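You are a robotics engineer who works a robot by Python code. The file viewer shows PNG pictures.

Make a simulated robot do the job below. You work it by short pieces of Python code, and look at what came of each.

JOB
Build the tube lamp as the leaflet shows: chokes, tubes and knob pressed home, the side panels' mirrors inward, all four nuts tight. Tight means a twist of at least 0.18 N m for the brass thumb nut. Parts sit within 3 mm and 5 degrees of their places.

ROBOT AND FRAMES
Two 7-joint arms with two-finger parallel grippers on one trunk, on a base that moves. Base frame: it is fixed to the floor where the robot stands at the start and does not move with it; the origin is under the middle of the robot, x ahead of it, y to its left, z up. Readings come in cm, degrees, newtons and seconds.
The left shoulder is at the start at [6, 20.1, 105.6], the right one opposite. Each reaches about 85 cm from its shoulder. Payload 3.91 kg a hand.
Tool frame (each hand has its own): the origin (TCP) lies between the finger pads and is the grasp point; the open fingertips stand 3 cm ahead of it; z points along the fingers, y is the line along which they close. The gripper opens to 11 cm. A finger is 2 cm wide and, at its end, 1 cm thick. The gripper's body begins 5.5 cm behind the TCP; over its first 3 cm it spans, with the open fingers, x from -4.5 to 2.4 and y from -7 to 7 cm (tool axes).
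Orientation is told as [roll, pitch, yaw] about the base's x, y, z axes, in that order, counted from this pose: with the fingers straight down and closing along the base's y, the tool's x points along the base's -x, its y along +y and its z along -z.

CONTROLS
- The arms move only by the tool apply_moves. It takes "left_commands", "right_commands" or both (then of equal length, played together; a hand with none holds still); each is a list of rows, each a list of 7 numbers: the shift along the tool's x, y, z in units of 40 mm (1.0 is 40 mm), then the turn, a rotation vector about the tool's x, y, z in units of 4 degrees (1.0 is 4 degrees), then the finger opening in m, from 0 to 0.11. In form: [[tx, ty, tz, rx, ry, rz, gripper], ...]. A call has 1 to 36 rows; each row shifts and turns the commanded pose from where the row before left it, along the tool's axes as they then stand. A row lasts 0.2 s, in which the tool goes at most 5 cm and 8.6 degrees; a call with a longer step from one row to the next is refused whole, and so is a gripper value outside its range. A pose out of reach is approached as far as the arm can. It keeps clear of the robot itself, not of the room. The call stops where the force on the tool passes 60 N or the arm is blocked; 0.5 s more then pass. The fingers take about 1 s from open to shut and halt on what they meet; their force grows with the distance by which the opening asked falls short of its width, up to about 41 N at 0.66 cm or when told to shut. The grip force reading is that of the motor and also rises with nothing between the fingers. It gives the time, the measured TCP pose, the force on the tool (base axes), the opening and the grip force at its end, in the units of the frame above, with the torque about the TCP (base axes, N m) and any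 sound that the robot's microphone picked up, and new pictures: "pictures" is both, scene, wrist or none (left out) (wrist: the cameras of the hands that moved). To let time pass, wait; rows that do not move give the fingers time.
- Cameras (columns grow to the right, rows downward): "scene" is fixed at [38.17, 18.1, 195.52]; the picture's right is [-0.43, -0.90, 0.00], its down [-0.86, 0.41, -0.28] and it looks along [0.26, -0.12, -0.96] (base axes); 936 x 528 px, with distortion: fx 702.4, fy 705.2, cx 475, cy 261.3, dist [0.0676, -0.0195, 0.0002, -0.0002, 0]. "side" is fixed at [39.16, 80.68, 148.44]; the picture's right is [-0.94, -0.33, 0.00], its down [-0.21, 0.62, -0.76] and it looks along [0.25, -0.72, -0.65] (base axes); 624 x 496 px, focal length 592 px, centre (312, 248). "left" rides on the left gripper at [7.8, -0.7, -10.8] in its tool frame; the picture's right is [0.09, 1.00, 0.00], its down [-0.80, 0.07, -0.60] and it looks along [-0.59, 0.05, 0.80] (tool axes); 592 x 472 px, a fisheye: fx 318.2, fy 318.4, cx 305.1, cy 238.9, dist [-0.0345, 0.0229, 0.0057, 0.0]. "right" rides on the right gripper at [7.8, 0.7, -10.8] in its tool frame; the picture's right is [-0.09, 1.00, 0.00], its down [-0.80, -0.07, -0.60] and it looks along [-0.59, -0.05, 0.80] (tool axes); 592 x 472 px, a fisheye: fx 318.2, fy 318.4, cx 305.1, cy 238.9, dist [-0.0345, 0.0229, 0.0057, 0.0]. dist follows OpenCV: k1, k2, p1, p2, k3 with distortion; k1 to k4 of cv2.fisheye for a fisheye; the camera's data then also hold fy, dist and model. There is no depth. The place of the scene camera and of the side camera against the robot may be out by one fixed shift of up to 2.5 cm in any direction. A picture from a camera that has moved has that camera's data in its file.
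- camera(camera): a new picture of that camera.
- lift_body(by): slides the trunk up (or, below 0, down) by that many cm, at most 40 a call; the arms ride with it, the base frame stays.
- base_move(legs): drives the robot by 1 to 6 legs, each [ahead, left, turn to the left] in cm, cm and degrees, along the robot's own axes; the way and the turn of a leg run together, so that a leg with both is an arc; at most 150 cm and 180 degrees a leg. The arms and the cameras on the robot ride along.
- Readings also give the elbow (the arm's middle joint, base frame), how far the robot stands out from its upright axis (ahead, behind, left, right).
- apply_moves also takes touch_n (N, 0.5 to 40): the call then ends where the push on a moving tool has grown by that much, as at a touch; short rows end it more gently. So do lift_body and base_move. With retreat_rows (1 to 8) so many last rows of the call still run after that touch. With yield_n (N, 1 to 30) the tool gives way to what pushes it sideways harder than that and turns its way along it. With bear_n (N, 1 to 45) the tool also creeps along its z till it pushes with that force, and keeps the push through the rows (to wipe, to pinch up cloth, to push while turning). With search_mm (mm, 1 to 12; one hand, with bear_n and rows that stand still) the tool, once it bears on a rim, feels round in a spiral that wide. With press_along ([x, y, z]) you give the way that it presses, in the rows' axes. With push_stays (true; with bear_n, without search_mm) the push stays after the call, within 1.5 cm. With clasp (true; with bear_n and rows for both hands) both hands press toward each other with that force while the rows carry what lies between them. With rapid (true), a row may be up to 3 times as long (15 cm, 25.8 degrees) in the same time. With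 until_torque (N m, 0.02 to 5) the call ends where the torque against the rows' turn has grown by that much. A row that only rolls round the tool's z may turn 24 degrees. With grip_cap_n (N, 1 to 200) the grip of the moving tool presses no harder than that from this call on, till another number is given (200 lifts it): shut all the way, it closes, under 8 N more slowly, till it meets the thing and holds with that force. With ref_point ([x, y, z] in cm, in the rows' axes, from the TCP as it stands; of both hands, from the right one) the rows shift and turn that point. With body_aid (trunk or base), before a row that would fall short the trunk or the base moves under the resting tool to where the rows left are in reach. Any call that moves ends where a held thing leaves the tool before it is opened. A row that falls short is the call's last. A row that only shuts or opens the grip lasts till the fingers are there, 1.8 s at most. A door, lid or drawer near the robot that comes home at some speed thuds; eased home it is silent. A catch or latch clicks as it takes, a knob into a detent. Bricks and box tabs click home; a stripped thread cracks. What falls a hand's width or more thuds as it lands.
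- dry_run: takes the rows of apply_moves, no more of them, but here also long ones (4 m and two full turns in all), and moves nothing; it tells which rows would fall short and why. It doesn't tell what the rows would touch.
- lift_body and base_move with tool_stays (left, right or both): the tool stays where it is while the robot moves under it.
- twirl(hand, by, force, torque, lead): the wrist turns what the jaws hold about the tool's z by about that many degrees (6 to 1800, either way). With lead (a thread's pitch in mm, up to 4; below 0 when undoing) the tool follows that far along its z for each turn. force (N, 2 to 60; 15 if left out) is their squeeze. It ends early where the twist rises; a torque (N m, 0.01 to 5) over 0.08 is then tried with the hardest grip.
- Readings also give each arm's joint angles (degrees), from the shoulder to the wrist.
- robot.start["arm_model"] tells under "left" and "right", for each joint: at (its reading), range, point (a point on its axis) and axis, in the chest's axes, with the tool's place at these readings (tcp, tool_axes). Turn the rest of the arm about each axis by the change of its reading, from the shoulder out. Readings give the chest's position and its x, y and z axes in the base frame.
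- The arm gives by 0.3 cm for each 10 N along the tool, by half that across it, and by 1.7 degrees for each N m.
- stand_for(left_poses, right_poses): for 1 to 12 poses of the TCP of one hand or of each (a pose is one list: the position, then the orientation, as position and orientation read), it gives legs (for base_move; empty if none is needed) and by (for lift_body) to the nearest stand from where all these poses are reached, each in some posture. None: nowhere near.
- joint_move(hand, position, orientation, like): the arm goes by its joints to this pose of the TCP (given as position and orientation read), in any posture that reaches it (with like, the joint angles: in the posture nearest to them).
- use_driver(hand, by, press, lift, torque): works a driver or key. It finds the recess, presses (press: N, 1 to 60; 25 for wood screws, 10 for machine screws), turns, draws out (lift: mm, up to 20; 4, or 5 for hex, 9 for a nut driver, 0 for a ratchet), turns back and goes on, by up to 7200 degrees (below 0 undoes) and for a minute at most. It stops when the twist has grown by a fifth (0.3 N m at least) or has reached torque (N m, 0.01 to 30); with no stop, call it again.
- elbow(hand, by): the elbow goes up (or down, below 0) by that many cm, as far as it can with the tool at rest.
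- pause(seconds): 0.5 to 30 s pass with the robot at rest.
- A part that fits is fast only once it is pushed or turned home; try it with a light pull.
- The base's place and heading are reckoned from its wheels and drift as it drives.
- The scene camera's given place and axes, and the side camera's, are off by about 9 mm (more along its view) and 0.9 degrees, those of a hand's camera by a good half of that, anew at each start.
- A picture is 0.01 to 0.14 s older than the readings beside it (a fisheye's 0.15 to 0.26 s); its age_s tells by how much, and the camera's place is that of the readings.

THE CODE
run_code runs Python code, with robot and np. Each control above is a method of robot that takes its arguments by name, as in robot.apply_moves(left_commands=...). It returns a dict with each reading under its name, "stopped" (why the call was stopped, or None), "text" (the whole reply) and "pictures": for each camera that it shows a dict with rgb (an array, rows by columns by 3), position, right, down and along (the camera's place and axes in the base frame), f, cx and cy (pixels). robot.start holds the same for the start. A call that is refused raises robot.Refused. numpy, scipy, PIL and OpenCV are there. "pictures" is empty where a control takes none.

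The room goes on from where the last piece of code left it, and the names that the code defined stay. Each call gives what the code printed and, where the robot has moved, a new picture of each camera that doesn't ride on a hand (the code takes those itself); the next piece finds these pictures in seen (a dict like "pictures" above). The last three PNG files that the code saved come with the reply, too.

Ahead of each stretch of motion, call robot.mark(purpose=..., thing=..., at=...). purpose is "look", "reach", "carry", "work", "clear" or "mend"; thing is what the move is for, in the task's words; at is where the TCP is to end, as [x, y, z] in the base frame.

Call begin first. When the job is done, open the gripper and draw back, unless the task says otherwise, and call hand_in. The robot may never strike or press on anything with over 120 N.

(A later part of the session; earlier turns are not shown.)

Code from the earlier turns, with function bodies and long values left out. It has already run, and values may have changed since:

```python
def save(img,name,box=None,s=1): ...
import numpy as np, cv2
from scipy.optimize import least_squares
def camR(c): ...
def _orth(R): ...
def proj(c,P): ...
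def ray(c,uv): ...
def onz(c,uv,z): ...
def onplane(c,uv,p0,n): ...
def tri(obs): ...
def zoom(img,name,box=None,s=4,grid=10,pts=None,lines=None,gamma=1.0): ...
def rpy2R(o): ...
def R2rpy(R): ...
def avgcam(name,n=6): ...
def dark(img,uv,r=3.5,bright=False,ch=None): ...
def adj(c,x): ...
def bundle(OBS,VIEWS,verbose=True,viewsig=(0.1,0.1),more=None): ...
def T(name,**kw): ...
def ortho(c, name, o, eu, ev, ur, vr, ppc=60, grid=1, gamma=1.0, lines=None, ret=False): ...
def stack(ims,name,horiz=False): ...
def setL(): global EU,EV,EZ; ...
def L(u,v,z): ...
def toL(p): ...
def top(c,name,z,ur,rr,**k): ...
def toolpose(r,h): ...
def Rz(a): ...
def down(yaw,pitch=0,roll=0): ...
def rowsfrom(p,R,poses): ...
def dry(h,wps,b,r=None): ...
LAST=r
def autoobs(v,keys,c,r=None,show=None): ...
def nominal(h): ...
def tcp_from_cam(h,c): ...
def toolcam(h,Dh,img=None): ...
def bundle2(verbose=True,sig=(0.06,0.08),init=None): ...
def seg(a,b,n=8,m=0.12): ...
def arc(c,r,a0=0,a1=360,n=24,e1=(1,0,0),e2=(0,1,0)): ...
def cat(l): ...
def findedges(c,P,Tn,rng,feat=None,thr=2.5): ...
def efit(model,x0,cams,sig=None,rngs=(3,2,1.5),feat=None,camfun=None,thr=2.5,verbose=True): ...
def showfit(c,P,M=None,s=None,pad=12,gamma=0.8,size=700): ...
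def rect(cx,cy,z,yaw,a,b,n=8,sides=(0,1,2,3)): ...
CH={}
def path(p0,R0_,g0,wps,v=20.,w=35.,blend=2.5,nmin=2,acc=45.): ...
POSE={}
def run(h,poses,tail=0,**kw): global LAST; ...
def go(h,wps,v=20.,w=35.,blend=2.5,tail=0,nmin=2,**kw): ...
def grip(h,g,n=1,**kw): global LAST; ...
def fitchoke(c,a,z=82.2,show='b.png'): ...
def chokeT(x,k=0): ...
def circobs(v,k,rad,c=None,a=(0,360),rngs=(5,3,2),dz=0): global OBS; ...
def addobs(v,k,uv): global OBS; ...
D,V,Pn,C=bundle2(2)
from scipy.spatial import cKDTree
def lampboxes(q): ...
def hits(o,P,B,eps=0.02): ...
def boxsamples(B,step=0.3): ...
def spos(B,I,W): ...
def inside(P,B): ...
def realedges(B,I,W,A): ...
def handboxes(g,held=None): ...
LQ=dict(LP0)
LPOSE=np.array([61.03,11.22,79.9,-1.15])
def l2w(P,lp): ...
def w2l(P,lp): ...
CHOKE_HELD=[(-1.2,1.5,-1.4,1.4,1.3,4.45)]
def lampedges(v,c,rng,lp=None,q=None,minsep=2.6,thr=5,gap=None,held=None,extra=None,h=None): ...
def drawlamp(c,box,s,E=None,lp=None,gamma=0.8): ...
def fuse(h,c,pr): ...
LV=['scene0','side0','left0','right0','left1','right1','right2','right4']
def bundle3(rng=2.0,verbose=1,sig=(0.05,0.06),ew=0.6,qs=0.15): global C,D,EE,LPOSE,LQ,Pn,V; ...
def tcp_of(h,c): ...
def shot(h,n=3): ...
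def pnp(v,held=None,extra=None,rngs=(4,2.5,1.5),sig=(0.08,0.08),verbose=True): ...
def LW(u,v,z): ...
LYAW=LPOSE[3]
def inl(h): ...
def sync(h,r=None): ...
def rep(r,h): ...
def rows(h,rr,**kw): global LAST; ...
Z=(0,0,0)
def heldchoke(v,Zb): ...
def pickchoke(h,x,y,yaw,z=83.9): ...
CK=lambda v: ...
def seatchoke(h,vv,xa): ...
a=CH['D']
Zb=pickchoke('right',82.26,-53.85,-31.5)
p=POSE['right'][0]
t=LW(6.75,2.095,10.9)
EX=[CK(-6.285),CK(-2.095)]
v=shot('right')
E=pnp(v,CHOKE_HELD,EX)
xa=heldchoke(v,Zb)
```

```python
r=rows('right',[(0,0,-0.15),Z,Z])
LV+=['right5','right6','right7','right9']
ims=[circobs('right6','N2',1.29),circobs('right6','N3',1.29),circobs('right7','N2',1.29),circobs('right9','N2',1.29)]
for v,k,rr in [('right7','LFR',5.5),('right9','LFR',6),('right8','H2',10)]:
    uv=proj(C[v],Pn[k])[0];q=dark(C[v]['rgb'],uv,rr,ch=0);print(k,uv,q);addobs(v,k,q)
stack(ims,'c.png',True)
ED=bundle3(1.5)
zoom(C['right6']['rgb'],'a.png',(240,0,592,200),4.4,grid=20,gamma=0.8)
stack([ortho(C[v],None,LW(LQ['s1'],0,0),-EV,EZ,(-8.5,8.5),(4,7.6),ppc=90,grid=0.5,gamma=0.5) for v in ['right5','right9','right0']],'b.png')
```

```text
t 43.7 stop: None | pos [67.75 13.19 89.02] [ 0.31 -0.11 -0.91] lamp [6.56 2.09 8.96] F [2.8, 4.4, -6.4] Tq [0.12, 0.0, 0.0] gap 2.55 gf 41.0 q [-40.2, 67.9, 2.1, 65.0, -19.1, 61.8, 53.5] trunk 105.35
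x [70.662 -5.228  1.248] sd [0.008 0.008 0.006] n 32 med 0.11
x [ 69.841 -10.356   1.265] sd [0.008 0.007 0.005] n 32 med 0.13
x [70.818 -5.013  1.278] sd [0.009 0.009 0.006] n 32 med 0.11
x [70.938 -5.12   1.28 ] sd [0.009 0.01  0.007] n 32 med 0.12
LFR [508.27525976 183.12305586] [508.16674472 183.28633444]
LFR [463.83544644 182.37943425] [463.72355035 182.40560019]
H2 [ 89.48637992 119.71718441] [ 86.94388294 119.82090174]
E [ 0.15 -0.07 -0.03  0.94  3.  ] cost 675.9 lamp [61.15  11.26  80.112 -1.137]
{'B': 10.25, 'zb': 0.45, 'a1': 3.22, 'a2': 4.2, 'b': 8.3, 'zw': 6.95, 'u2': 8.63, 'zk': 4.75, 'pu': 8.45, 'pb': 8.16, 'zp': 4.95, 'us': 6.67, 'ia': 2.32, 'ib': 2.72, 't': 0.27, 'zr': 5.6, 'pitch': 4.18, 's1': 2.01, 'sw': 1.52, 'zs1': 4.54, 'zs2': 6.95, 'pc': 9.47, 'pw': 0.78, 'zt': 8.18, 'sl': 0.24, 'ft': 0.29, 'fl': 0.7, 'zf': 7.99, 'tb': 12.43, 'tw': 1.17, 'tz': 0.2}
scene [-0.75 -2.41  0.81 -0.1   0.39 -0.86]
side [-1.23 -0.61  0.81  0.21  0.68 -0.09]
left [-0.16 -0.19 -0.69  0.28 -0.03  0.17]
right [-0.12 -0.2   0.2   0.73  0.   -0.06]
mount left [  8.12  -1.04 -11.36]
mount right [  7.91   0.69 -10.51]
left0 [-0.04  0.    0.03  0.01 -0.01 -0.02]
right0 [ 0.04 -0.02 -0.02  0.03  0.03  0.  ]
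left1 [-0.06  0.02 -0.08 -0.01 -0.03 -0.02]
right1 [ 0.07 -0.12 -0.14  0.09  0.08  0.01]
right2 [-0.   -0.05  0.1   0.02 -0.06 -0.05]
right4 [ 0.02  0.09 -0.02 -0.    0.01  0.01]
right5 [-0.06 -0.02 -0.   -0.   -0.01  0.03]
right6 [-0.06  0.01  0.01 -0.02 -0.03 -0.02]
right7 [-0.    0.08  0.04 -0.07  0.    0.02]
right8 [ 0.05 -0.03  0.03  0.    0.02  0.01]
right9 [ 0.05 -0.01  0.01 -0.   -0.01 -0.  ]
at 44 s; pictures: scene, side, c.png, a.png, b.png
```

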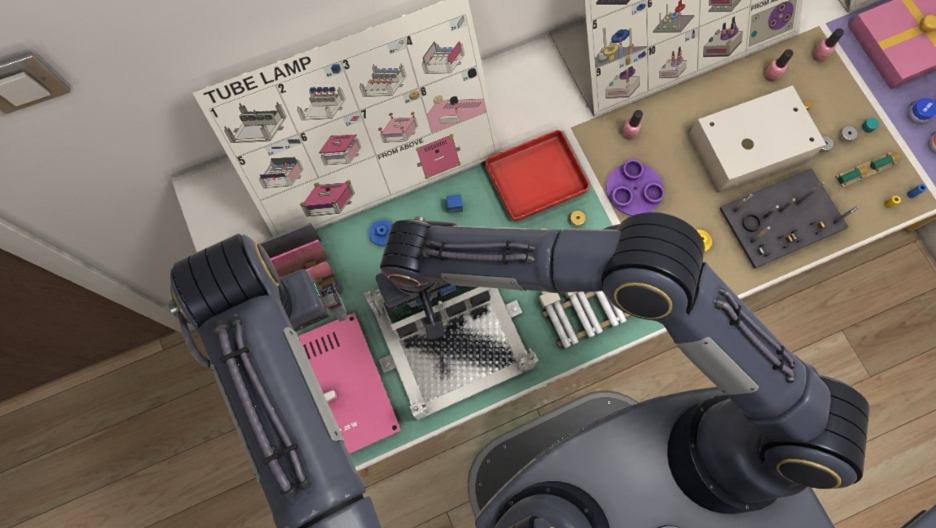

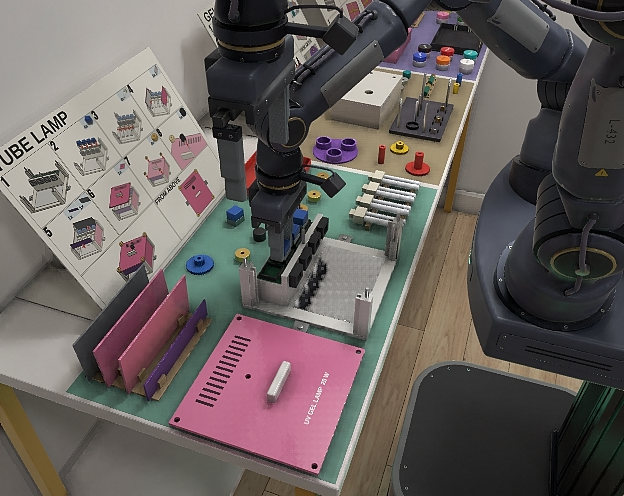

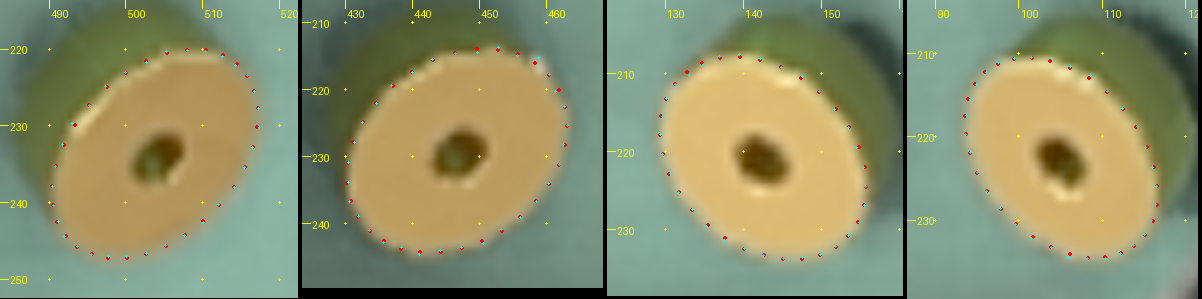

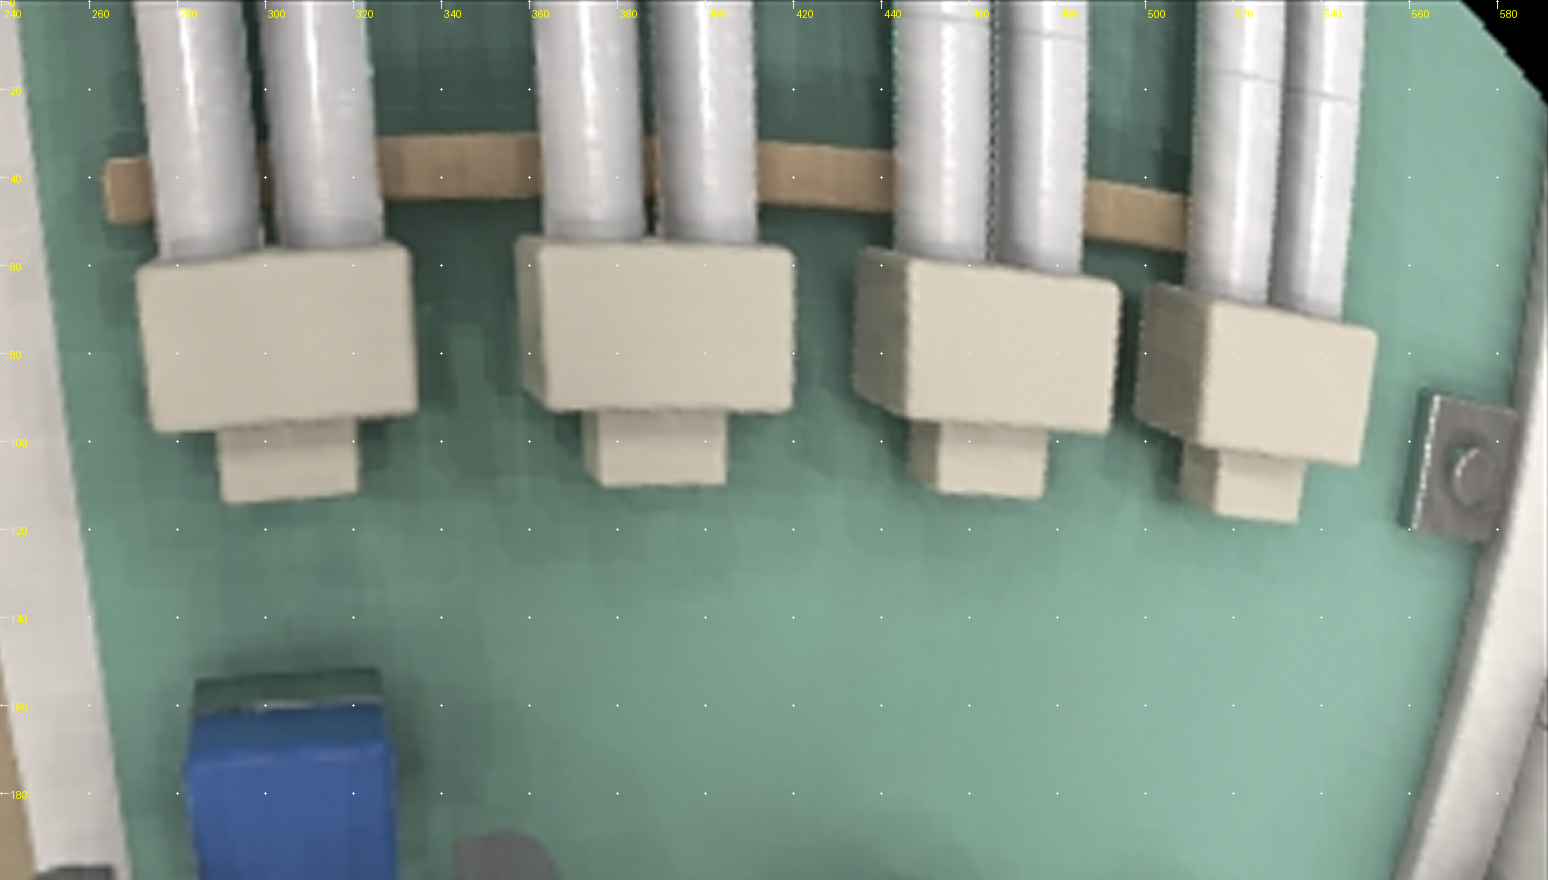

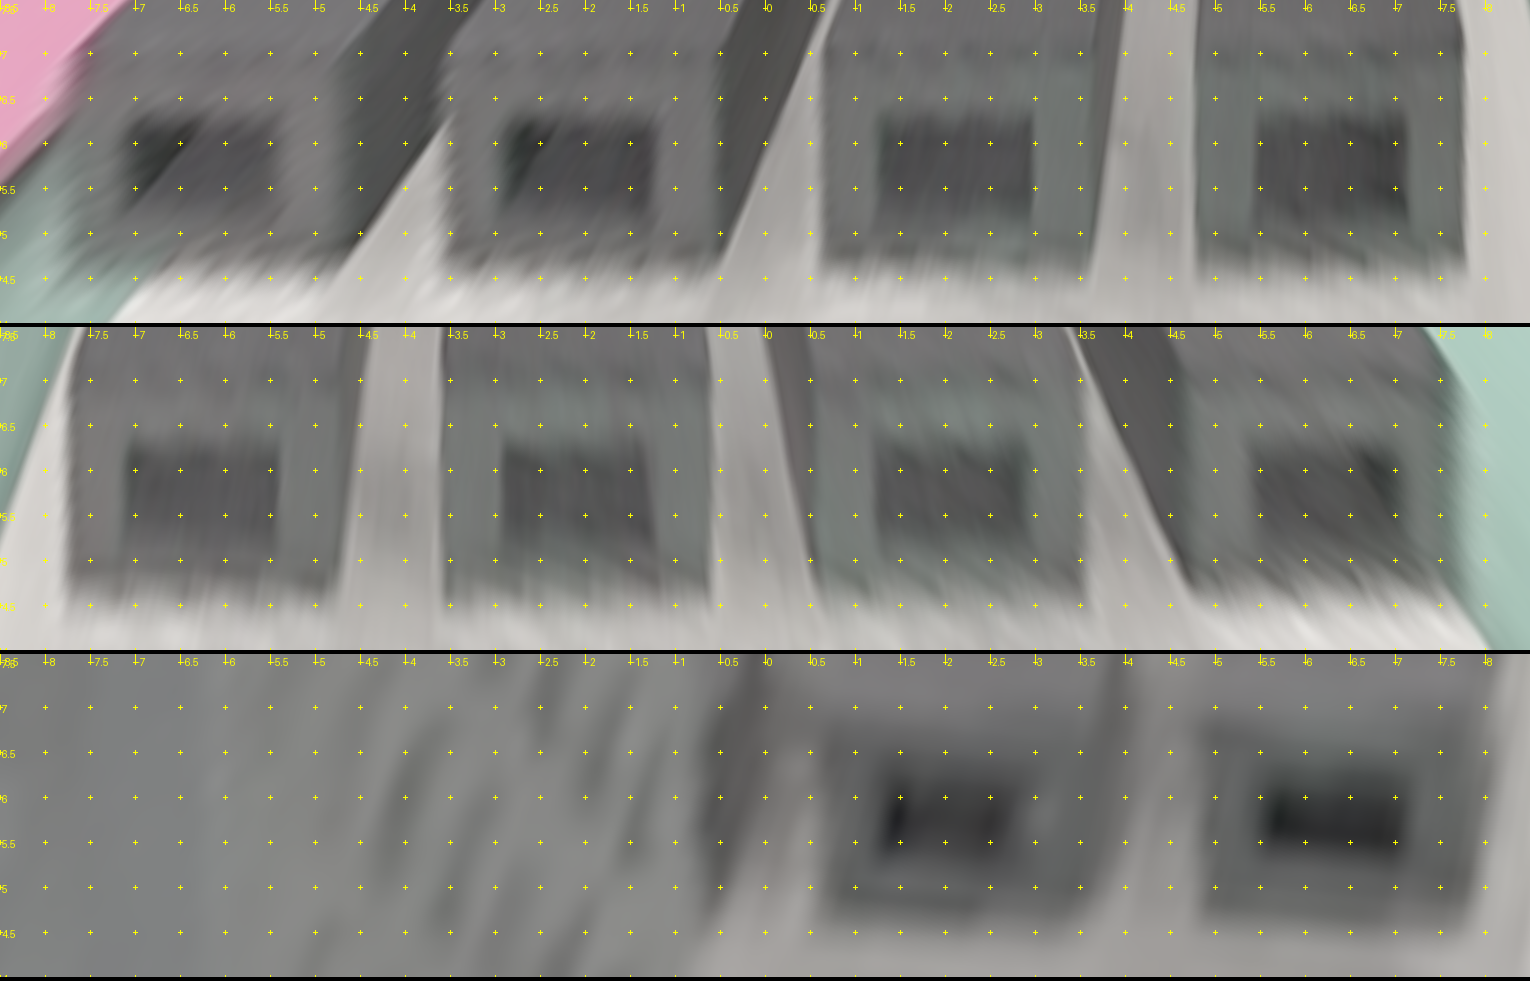

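```python
def objfit(boxf,posef,x0,sig,cams,rngs=(3,2,1.5),occl=None,thr=4,minsep=2.6,step=0.25,handocc=None):
    """boxf(x)->boxes in the object's frame; posef(x,i)->(R,p) for instance i (list)"""
    x=np.array(x0,float);x0=x.copy()
    for rng in rngs:
        B=boxf(x);I0,W0,A0_=boxsamples(B,step);k=realedges(B,I0,W0,A0_);I0,W0,A0_=I0[k],W0[k],A0_[k]
        poses=posef(x);OB=[]
        for key,c in cams.items():
            for j,(R,p) in enumerate(poses):
                Pw=spos(B,I0,W0)@R.T+p;vis=((Pw-c['position'])@c['along'])>2
                for R2,p2 in poses: vis&=~hits((c['position']-p2)@R2,(Pw-p2)@R2,B if occl is None else np.concatenate([B,occl]))
                if handocc and key in handocc:
                    h,g=handocc[key];tc=toolcam(h,D[h]);Pt=tc['position']+((Pw-c['position'])@camR(c).T)@camR(tc)
                    vis&=~hits(tc['position'],Pt,handboxes(g) if np.isscalar(g) else g,0)
                if vis.sum()<3: continue
                I,W,Pw,Tn=I0[vis],W0[vis],Pw[vis],np.eye(3)[A0_[vis]]@R.T
                uv=proj(c,Pw);t=proj(c,Pw+0.02*Tn)-uv;ln=np.linalg.norm(t,axis=1);t/=ln[:,None];n=np.stack([-t[:,1],t[:,0]],1);keep=ln>0.05
                for i,nb in enumerate(cKDTree(uv).query_ball_point(uv,minsep+3.5)):
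                    d=uv[nb]-uv[i];dn=np.abs(d@n[i]);dt=np.abs(d@t[i])
                    if ((dn>0.45)&(dn<minsep)&(dt<3.2)&(np.abs(t[nb]@t[i])>0.8)).any(): keep[i]=False
                if keep.sum()<2: continue
                q,n,ok=findedges(c,Pw[keep],Tn[keep],rng,thr=thr)
                if ok.any(): OB.append((key,j,I[keep][ok],W[keep][ok],q[ok],n[ok]))
        def f(x):
            B=boxf(x);ps=posef(x)
            e=np.concatenate([((proj(cams[key],spos(B,I,W)@ps[j][0].T+ps[j][1])-q)*n).sum(1) for key,j,I,W,q,n in OB])/0.35
            return np.concatenate([np.sign(e)*np.sqrt(2.25*np.log1p(e*e/2.25)),(x-x0)/np.array(sig)])
        s=least_squares(f,x);x=s.x
    print('x',x.round(3).tolist(),'\nsd',np.sqrt(np.diag(np.linalg.inv(s.jac.T@s.jac))).round(3).tolist(),'med',(np.median(np.abs(s.fun))*0.35).round(2))
    def show(key,size=900,pad=10,gamma=0.8):
        B=boxf(x);ps=posef(x);o=[o for o in OB if o[0]==key]
        P=np.concatenate([spos(B,I,W)@ps[j][0].T+ps[j][1] for _,j,I,W,q,n in o]);q=np.concatenate([a[4] for a in o])
        return showfit(cams[key],P,(q,None,np.ones(len(q),bool)),size=size,pad=pad,gamma=gamma)
    return x,show
# tube frame: origin at the middle of the cap's front face (plug side), x along the plug
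def tubebox(d): 
    cl,cw,ch,pl,pw,ph=d
    return np.array([(-cl,0,-cw/2,cw/2,-ch/2,ch/2),(0,pl,-pw/2,pw/2,-ph/2,ph/2)])
GLASS=np.array([(-9.6,-1.75,-1.4,1.4,-.65,.65)])
x0=[1.8,3.0,1.8,1.15,1.58,1.0,81.55]+[60.75,-6.05,-1.1,60.65,-10.65,-1.1,60.55,-15.2,-1.1,60.45,-19.75,-1.1]
print(onz(C['right6'],[(304,95.5),(392,93),(468,97),(530,103.5)],82.45).round(2))
q=onz(C['right6'],[(530,103.5),(468,97),(392,93),(304,95.5)],82.45)
for i in range(4): x0[7+3*i:9+3*i]=q[i,:2]
vs=['right2','right6','right1','scene0','side0','right0','left1']
xt,show=objfit(lambda x:tubebox(x[:6]),lambda x:[(Rz(x[9+3*i]),np.array([x[7+3*i],x[8+3*i],x[6]])) for i in range(4)],x0,[.3]*6+[.4]+[.5,.5,2]*4,{v:C[v] for v in vs},occl=GLASS,rngs=(3,2,1.5,1.5))
stack([show('right6',1500),show('right2',1500)],'a.png');show('side0').save('b.png')
```

```text
[[ 60.33 -19.34  82.45]
 [ 60.43 -15.    82.45]
 [ 60.54 -10.73  82.45]
 [ 60.59  -6.41  82.45]]
x [1.916, 2.901, 1.889, 1.065, 1.537, 0.978, 81.449, 60.656, -6.162, -1.568, 60.558, -10.564, -2.126, 60.482, -14.946, -0.69, 60.392, -19.304, -1.575] 
sd [0.004, 0.006, 0.016, 0.005, 0.008, 0.019, 0.006, 0.004, 0.006, 0.177, 0.004, 0.005, 0.179, 0.004, 0.004, 0.18, 0.004, 0.004, 0.178] med 0.27
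at 44 s; pictures: a.png, b.png
```

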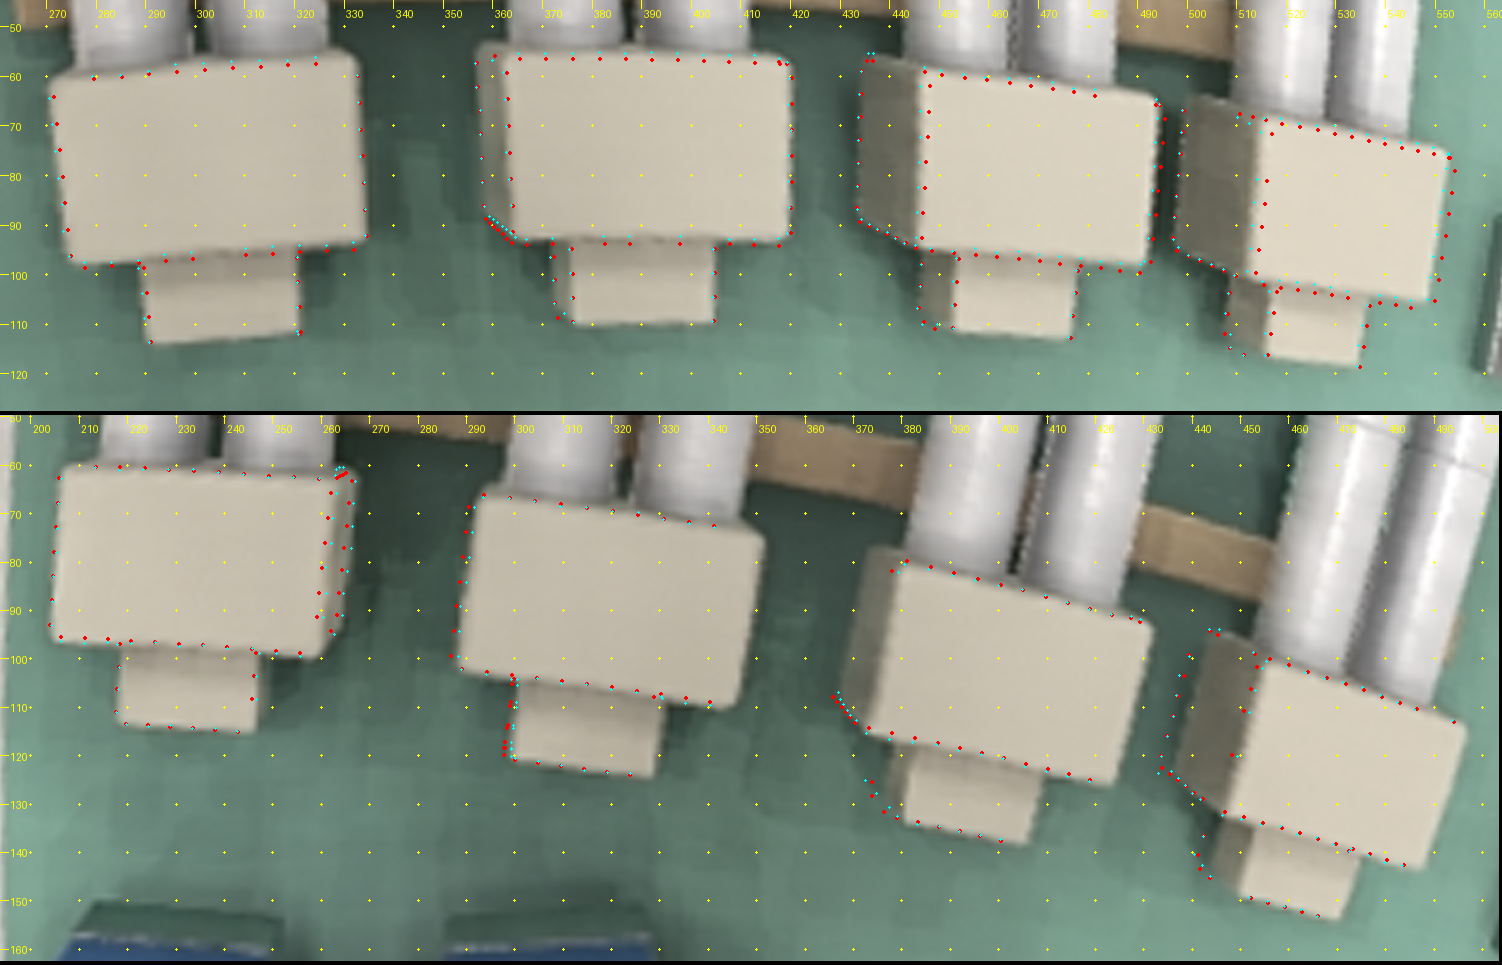

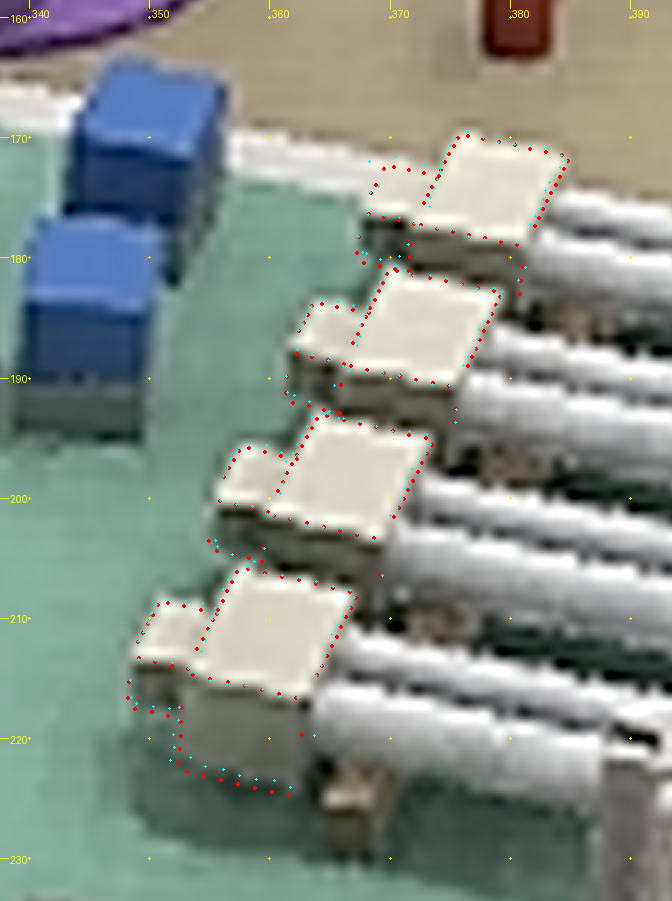

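```python
LYAW=LPOSE[3]
TUBES=[np.array([xt[7+3*i],xt[8+3*i]]) for i in range(4)];TYAW=-1.25
def tubegrip(q,z): return np.array([q[0]-1.25*np.cos(np.radians(TYAW)),q[1]-1.25*np.sin(np.radians(TYAW)),z])
p=POSE['right'][0]
robot.mark(purpose='clear',thing='choke',at=[p[0],p[1],95])
r=grip('right',3.1);p=POSE['right'][0]
t=tubegrip(TUBES[0],86.6)
robot.mark(purpose='reach',thing='tube',at=list(t))
r=go('right',[((p[0],p[1],95.3),LYAW,3.1),((t[0]+0.5,t[1]+1,94.5),TYAW,3.45),(t,TYAW,3.45)],blend=2.0)
a=CH['C'];sync('left',LAST)
robot.mark(purpose='reach',thing='choke',at=[a[0],a[1],87.3])
r=go('left',[((a[0]-1.5,a[1]+3,95),a[3],3.8),((a[0],a[1],87.3),a[3],3.8)],v=22,blend=4)
v=shot('left');x=fitchoke(C[v],a,82.43)
zoom(C[v]['rgb'],'a.png',(0,0,592,330),2.6,grid=20)
```

```text
t 44.9 stop: None | pos [67.71 13.17 89.08] [ 0.19 -0.07 -0.93] lamp [6.52 2.04 8.97] F [-0.1, 0.1, -0.1] Tq [0.0, 0.02, -0.01] gap 3.13 gf 0.2 q [-40.2, 68.0, 2.1, 64.7, -19.1, 62.0, 53.5] trunk 105.5
t 47.9 stop: None | pos [59.27 -6.21 87.01] [-0.08  0.14 -1.51] lamp [ -1.54 -17.5    6.9 ] F [0.4, 0.8, -0.1] Tq [0.0, -0.02, -0.04] gap 3.51 gf 0.0 q [-31.3, 44.0, -4.5, 111.3, -24.7, 37.1, 50.9] trunk 105.5
t 51.5 stop: None | pos [81.81  1.13 87.24] [ -0.1   -0.04 -16.25] lamp [20.86 -9.71  7.12] F [0.5, -0.3, 0.0] Tq [0.0, 0.02, 0.01] gap 3.85 gf 0.1 q [-13.6, 65.6, 4.7, 57.5, -26.1, 64.9, 12.2] trunk 105.44
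view left10
x [ 81.829   1.378 -15.732   2.115   2.558] sd [0.007 0.006 0.6   0.015 0.011] n 32 med 0.21
at 52 s; pictures: scene, side, b.png, a.png
```

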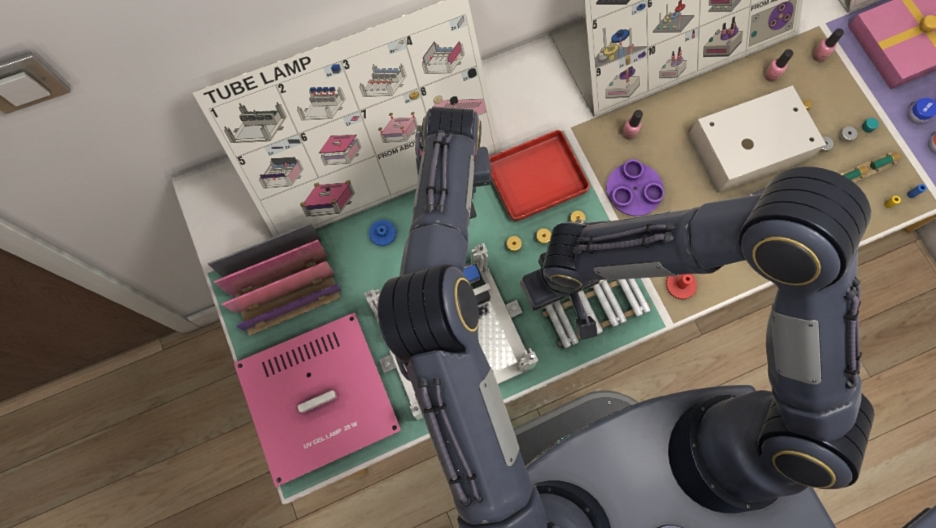

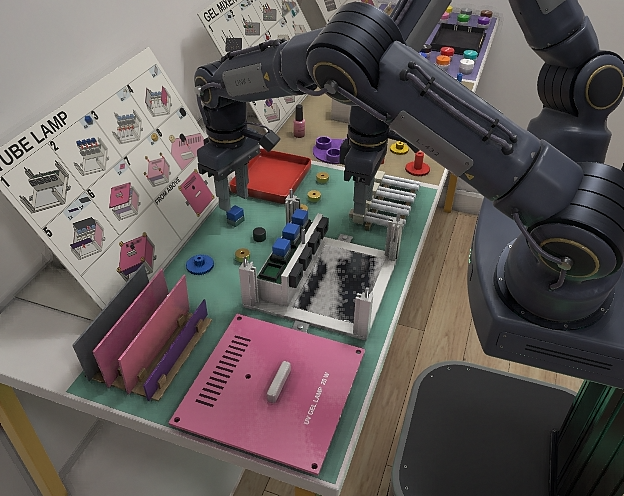

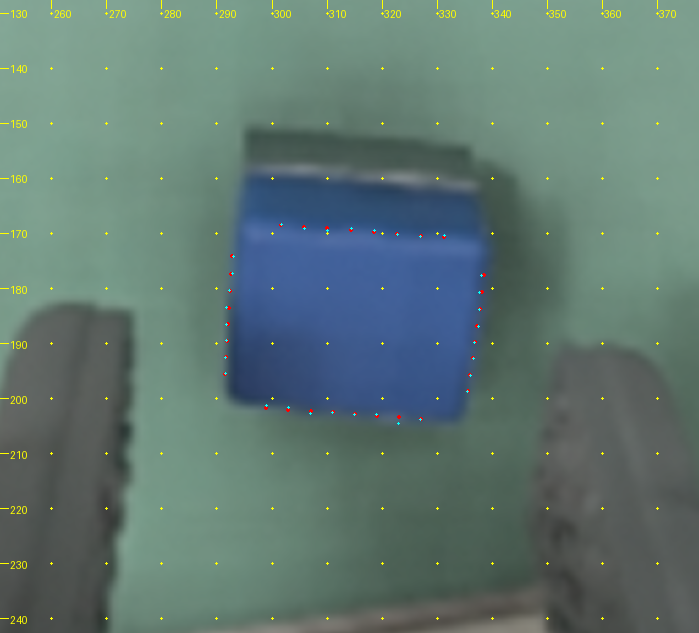

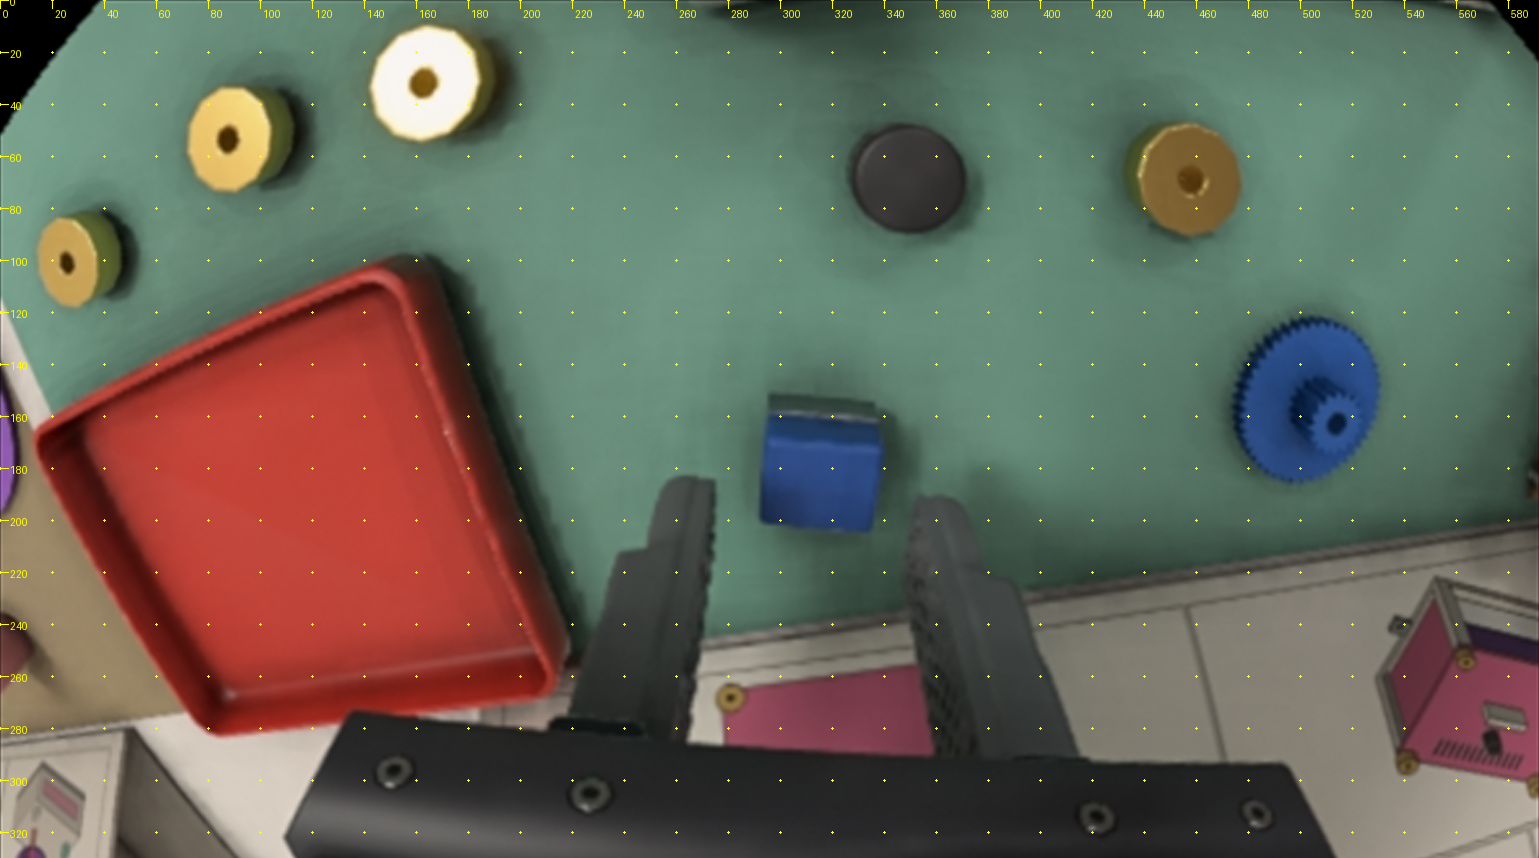

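```python
for k in ['N1','N2','N3','N4']: circobs(v,k,1.28)
addobs(v,'gear',dark(C[v]['rgb'],(514,162.5),6))
Zb=pickchoke('left',x[0],x[1],-16.0)
p=POSE['left'][0];t=LW(6.67,6.27,11.3)
robot.mark(purpose='carry',thing='choke',at=list(t))
r=go('left',[((p[0]-1.5,p[1]+1.5,95.3),-14,0),((t[0],t[1],95.6),LYAW,0),(t,LYAW,0)],blend=2.0)
EX=[CK(-6.27),CK(-2.09),CK(2.09)]
v=shot('left');E=pnp(v,CHOKE_HELD,EX,sig=(0.15,0.15));xa=heldchoke(v,Zb)
drawlamp(C[v],(40,40,440,270),3.8,E).save('a.png')
```

```text
x [76.257 10.674  1.274] sd [0.006 0.006 0.004] n 32 med 0.19
x [71.03  -4.893  1.261] sd [0.006 0.005 0.004] n 32 med 0.12
x [ 70.121 -10.23    1.262] sd [0.006 0.007 0.005] n 32 med 0.13
x [ 70.606 -16.913   1.268] sd [0.007 0.009 0.005] n 32 med 0.12
t 52.7 stop: None | pos [81.74  1.41 84.04] [  0.1    0.07 -16.01] lamp [20.78 -9.44  3.92] F [0.8, 0.1, -0.1] Tq [-0.01, -0.01, -0.03] gap 3.61 gf 0.0 q [-12.8, 68.5, 3.9, 57.8, -26.5, 61.7, 12.6] trunk 105.44
t 53.5 stop: None | pos [81.74  1.36 84.03] [  0.05   0.22 -16.03] lamp [20.78 -9.49  3.92] F [-0.6, 0.2, 0.6] Tq [-0.02, 0.0, -0.03] gap 2.54 gf 41.1 q [-12.8, 68.5, 3.9, 57.8, -26.4, 61.8, 12.6] trunk 105.44
t 56.1 stop: None | pos [67.76 17.43 91.32] [-0.12 -0.38 -1.34] lamp [ 6.48  6.3  11.2 ] F [-0.3, 0.6, -0.2] Tq [0.0, -0.01, -0.01] gap 2.54 gf 40.7 q [-3.0, 33.4, -0.9, 101.2, -26.3, 48.9, 18.8] trunk 105.47
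view left11
pnp [-0.24  0.31 -0.06  0.12  0.05  0.03] n 590 med 0.24 tcp in lamp [ 6.68  6.09 11.42] [-0.09 -0.26 -1.35]
x [-0.072  0.079  4.27   0.154] sd [0.018 0.009 0.03  0.382] n 32 med 0.13
at 56 s; pictures: scene, side, b.png, a.png
```

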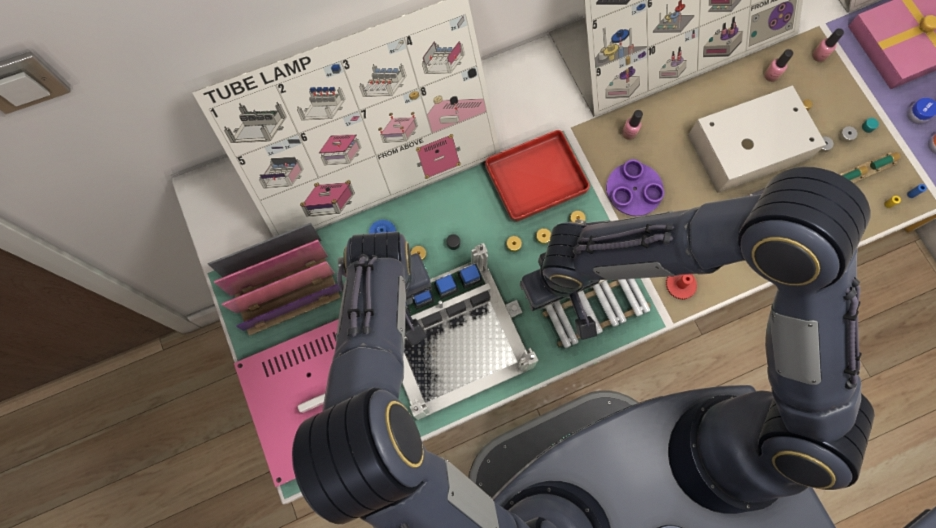

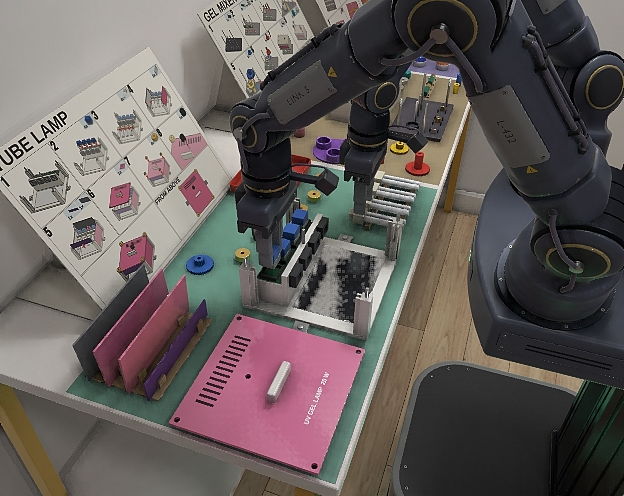

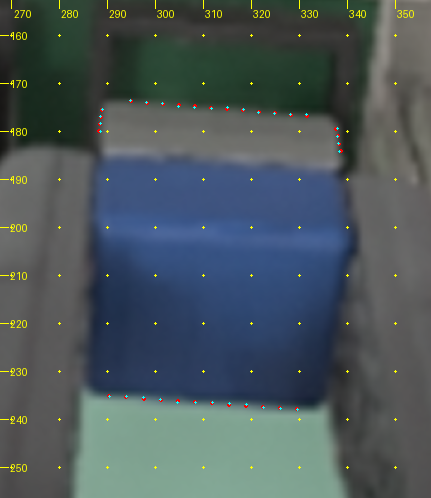

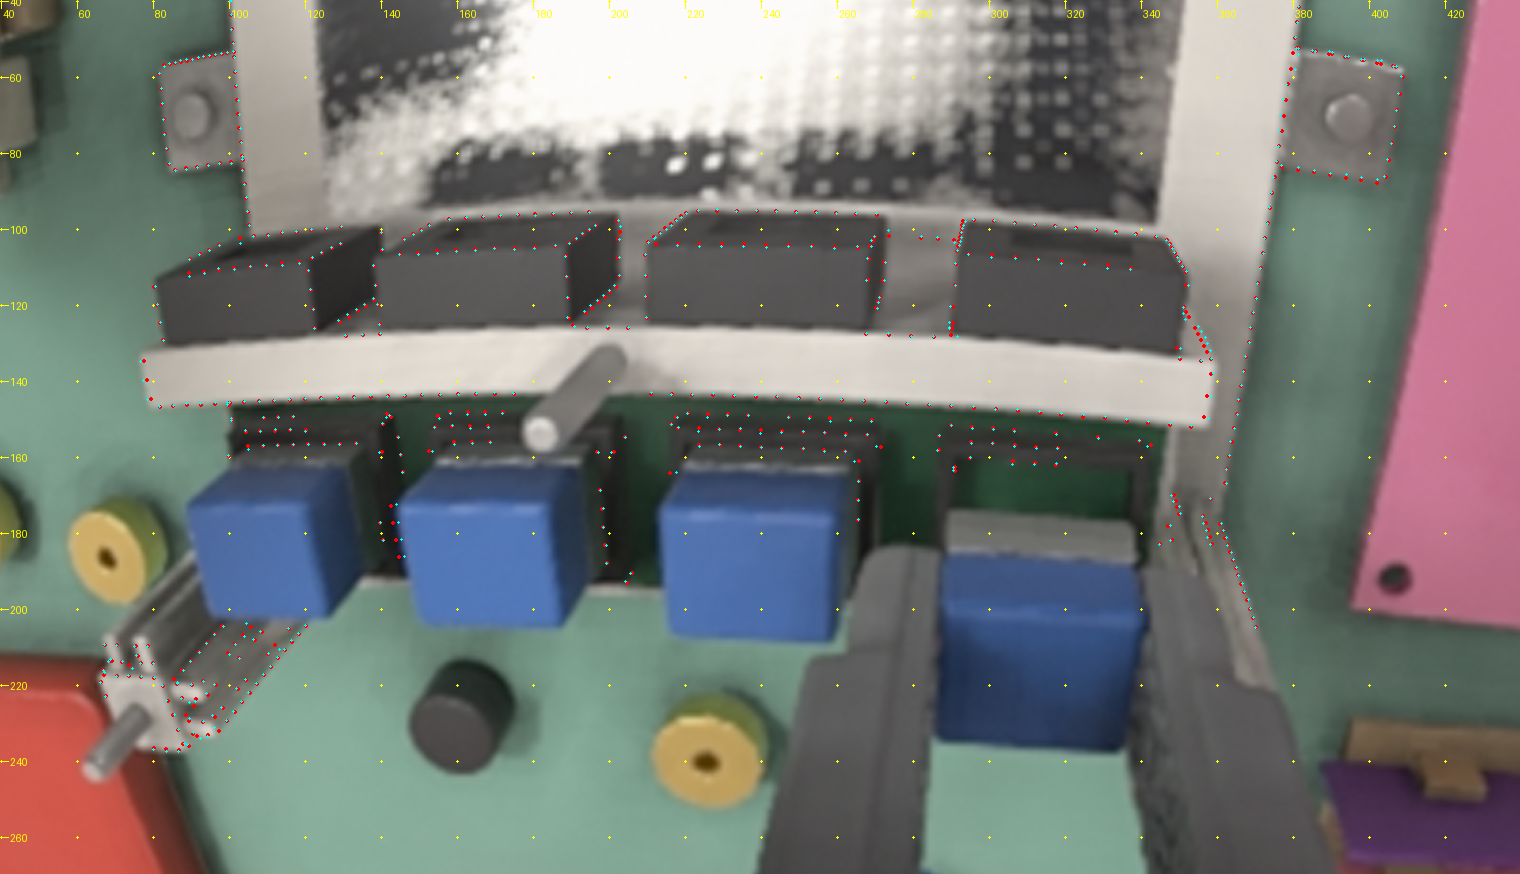

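```python
def seatchoke(h,vv,xa):
    u=LQ['us']+0.01+xa[0];v_=vv-xa[1];z=4.93+xa[2];t=LW(u,v_,z-0.4)
    robot.mark(purpose='work',thing='choke',at=list(LW(u,v_,z)))
    r=go(h,[(LW(u,v_,z+1.1),LYAW,0),(t,LYAW,0)],v=2.5,blend=0,touch_n=14,tail=2)
    print('home z',z)
    if 'snap' in r['text']:
        d=r[h+'_ft_force'][2]*0.04+0.25
        r=rows(h,[(0,0,-d/2),(0,0,-d/2),Z,Z])
    return r
r=seatchoke('left',6.27,xa)
```

```text
t 58.2 stop: stopped in row 8 (left hand): the force on the tool changed by as much as was asked; the commanded pose now lies on the row's line, as far along as the tool got | pos [67.83 17.49 89.29] [ 0.04  0.17 -0.89] lamp [6.55 6.36 9.18] F [-2.1, 1.5, 1.5] Tq [-0.02, -0.07, -0.01] gap 2.54 gf 41.1 q [-2.6, 36.0, -1.8, 101.4, -26.9, 46.4, 19.5] trunk 105.49
   > heard: snap
   > stopped in row 8 (left hand): the force on the tool changed by as much as was asked; the commanded pose now lies on the row's line, as far along as the tool got
home z 9.200430092577442
t 59.8 stop: None | pos [67.81 17.57 89.51] [ 0.08  0.25 -0.88] lamp [6.54 6.45 9.4 ] F [-0.2, -0.5, 0.1] Tq [-0.02, 0.04, 0.0] gap 2.54 gf 41.1 q [-2.6, 35.7, -1.7, 101.2, -26.7, 46.9, 19.4] trunk 105.49
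   > heard: pop
at 60 s; pictures: scene, side
```

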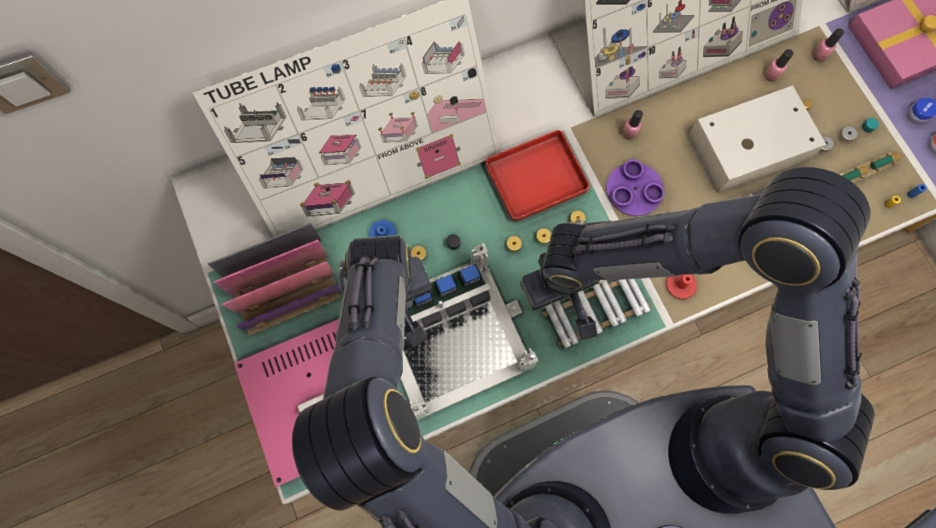

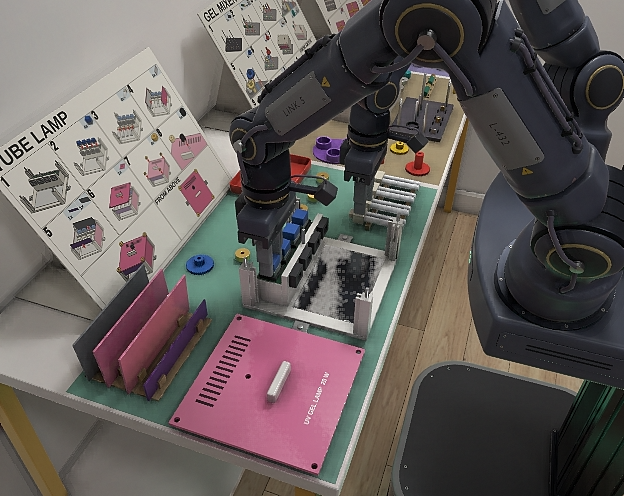

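```python
robot.mark(purpose='work',thing='choke',at=list(LW(6.6,6.2,10.3)))
r=rows('left',[(0,0,-0.45),(0,0,-0.45)])
v=shot('left');E=pnp(v,CHOKE_HELD,EX,sig=(0.2,0.15));xa=heldchoke(v,4.27)
```

```text
t 60.6 stop: None | pos [67.89 17.49 90.46] [ 0.07  0.21 -0.82] lamp [ 6.62  6.36 10.34] F [-1.0, -0.5, -1.2] Tq [0.01, 0.01, 0.01] gap 2.54 gf 40.8 q [-2.9, 34.7, -1.5, 101.1, -26.4, 48.1, 19.2] trunk 105.5
view left12
pnp [-0.12  0.01  0.01 -0.1  -0.01  0.07] n 567 med 0.23 tcp in lamp [ 6.66  6.25 10.35] [ 0.12  0.12 -0.89]
x [-0.059  0.059  4.276  0.104] sd [0.011 0.009 0.017 0.392] n 32 med 0.13
at 61 s; pictures: scene, side, b.png
```

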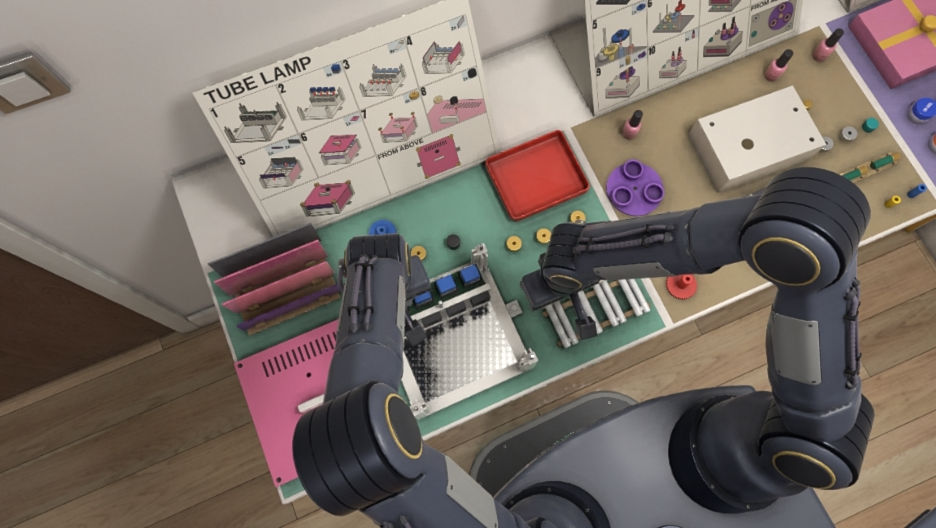

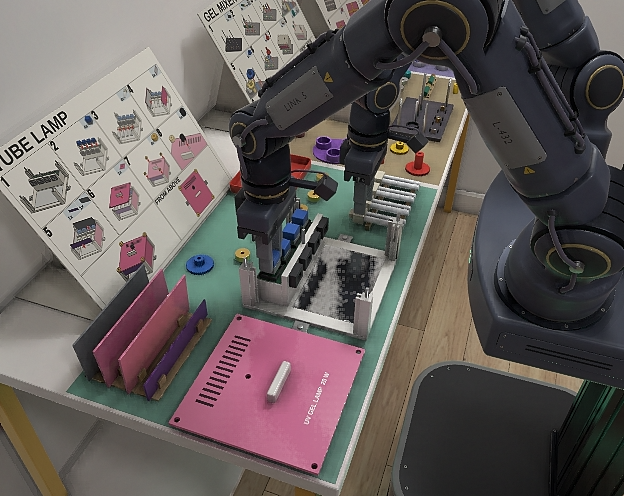

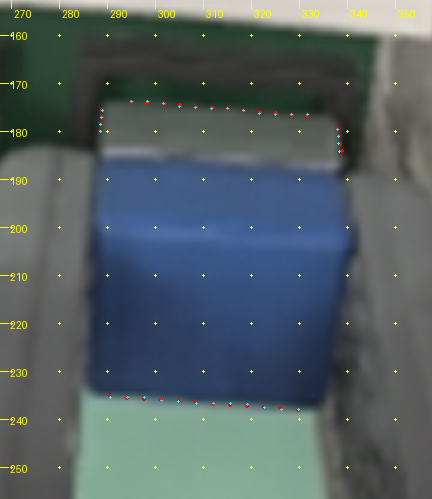

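```python
u=LQ['us']+0.01+xa[0];v_=6.27-xa[1];z=4.93+xa[2]
robot.mark(purpose='work',thing='choke',at=list(LW(u,v_,z)))
r=go('left',[(LW(u,v_,z+0.8),LYAW,0),(LW(u,v_,z-0.5),LYAW,0)],v=1.5,blend=0,touch_n=25,tail=2)
```

```text
t 62.4 stop: None | pos [67.83 17.46 89.34] [ 0.13  0.15 -0.83] lamp [6.56 6.33 9.23] F [-1.7, 1.6, 13.7] Tq [0.02, 0.11, -0.01] gap 2.54 gf 41.1 q [-2.6, 36.1, -1.9, 101.3, -26.9, 46.3, 19.5] trunk 105.34
   > heard: snap
at 62 s; pictures: scene, side
```

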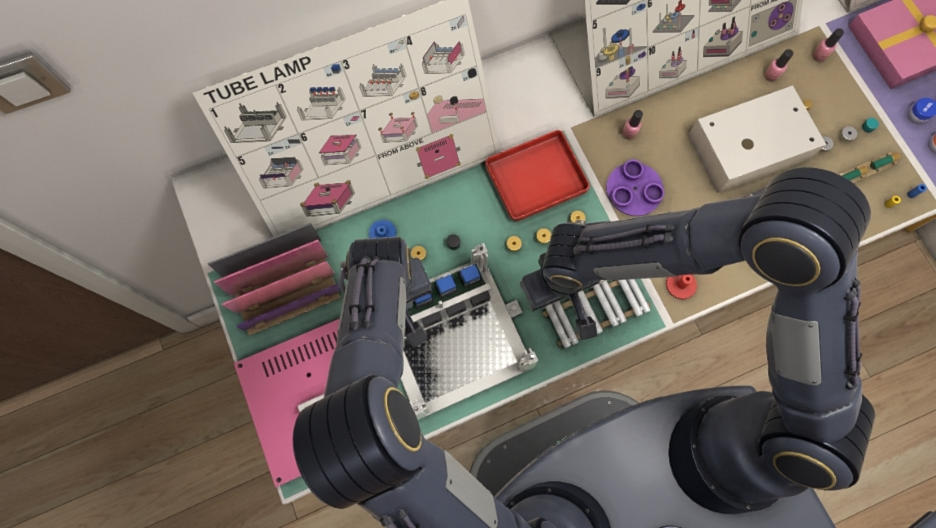

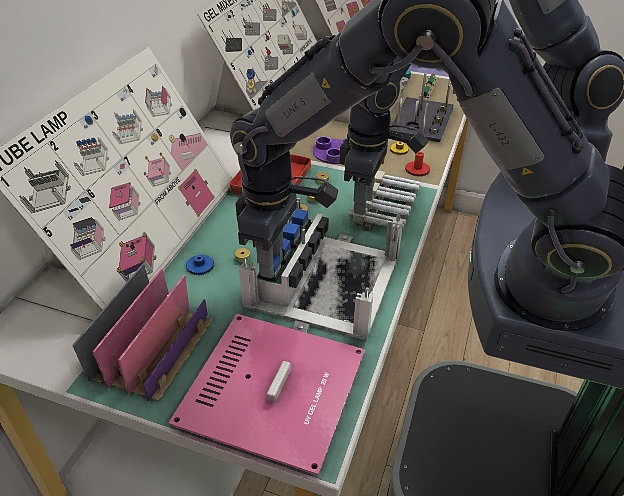

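```python
r=rows('left',[(0,0,-0.35),(0,0,-0.2),(0,0,-0.1),Z,Z])
```

```text
t 63.5 stop: None | pos [67.84 17.46 89.35] [ 0.11  0.14 -0.82] lamp [6.57 6.33 9.23] F [1.0, -0.2, -3.0] Tq [-0.07, -0.03, -0.02] gap 2.54 gf 40.7 q [-2.7, 35.8, -1.9, 101.6, -26.8, 46.2, 19.5] trunk 105.37
at 64 s; pictures: scene, side
```

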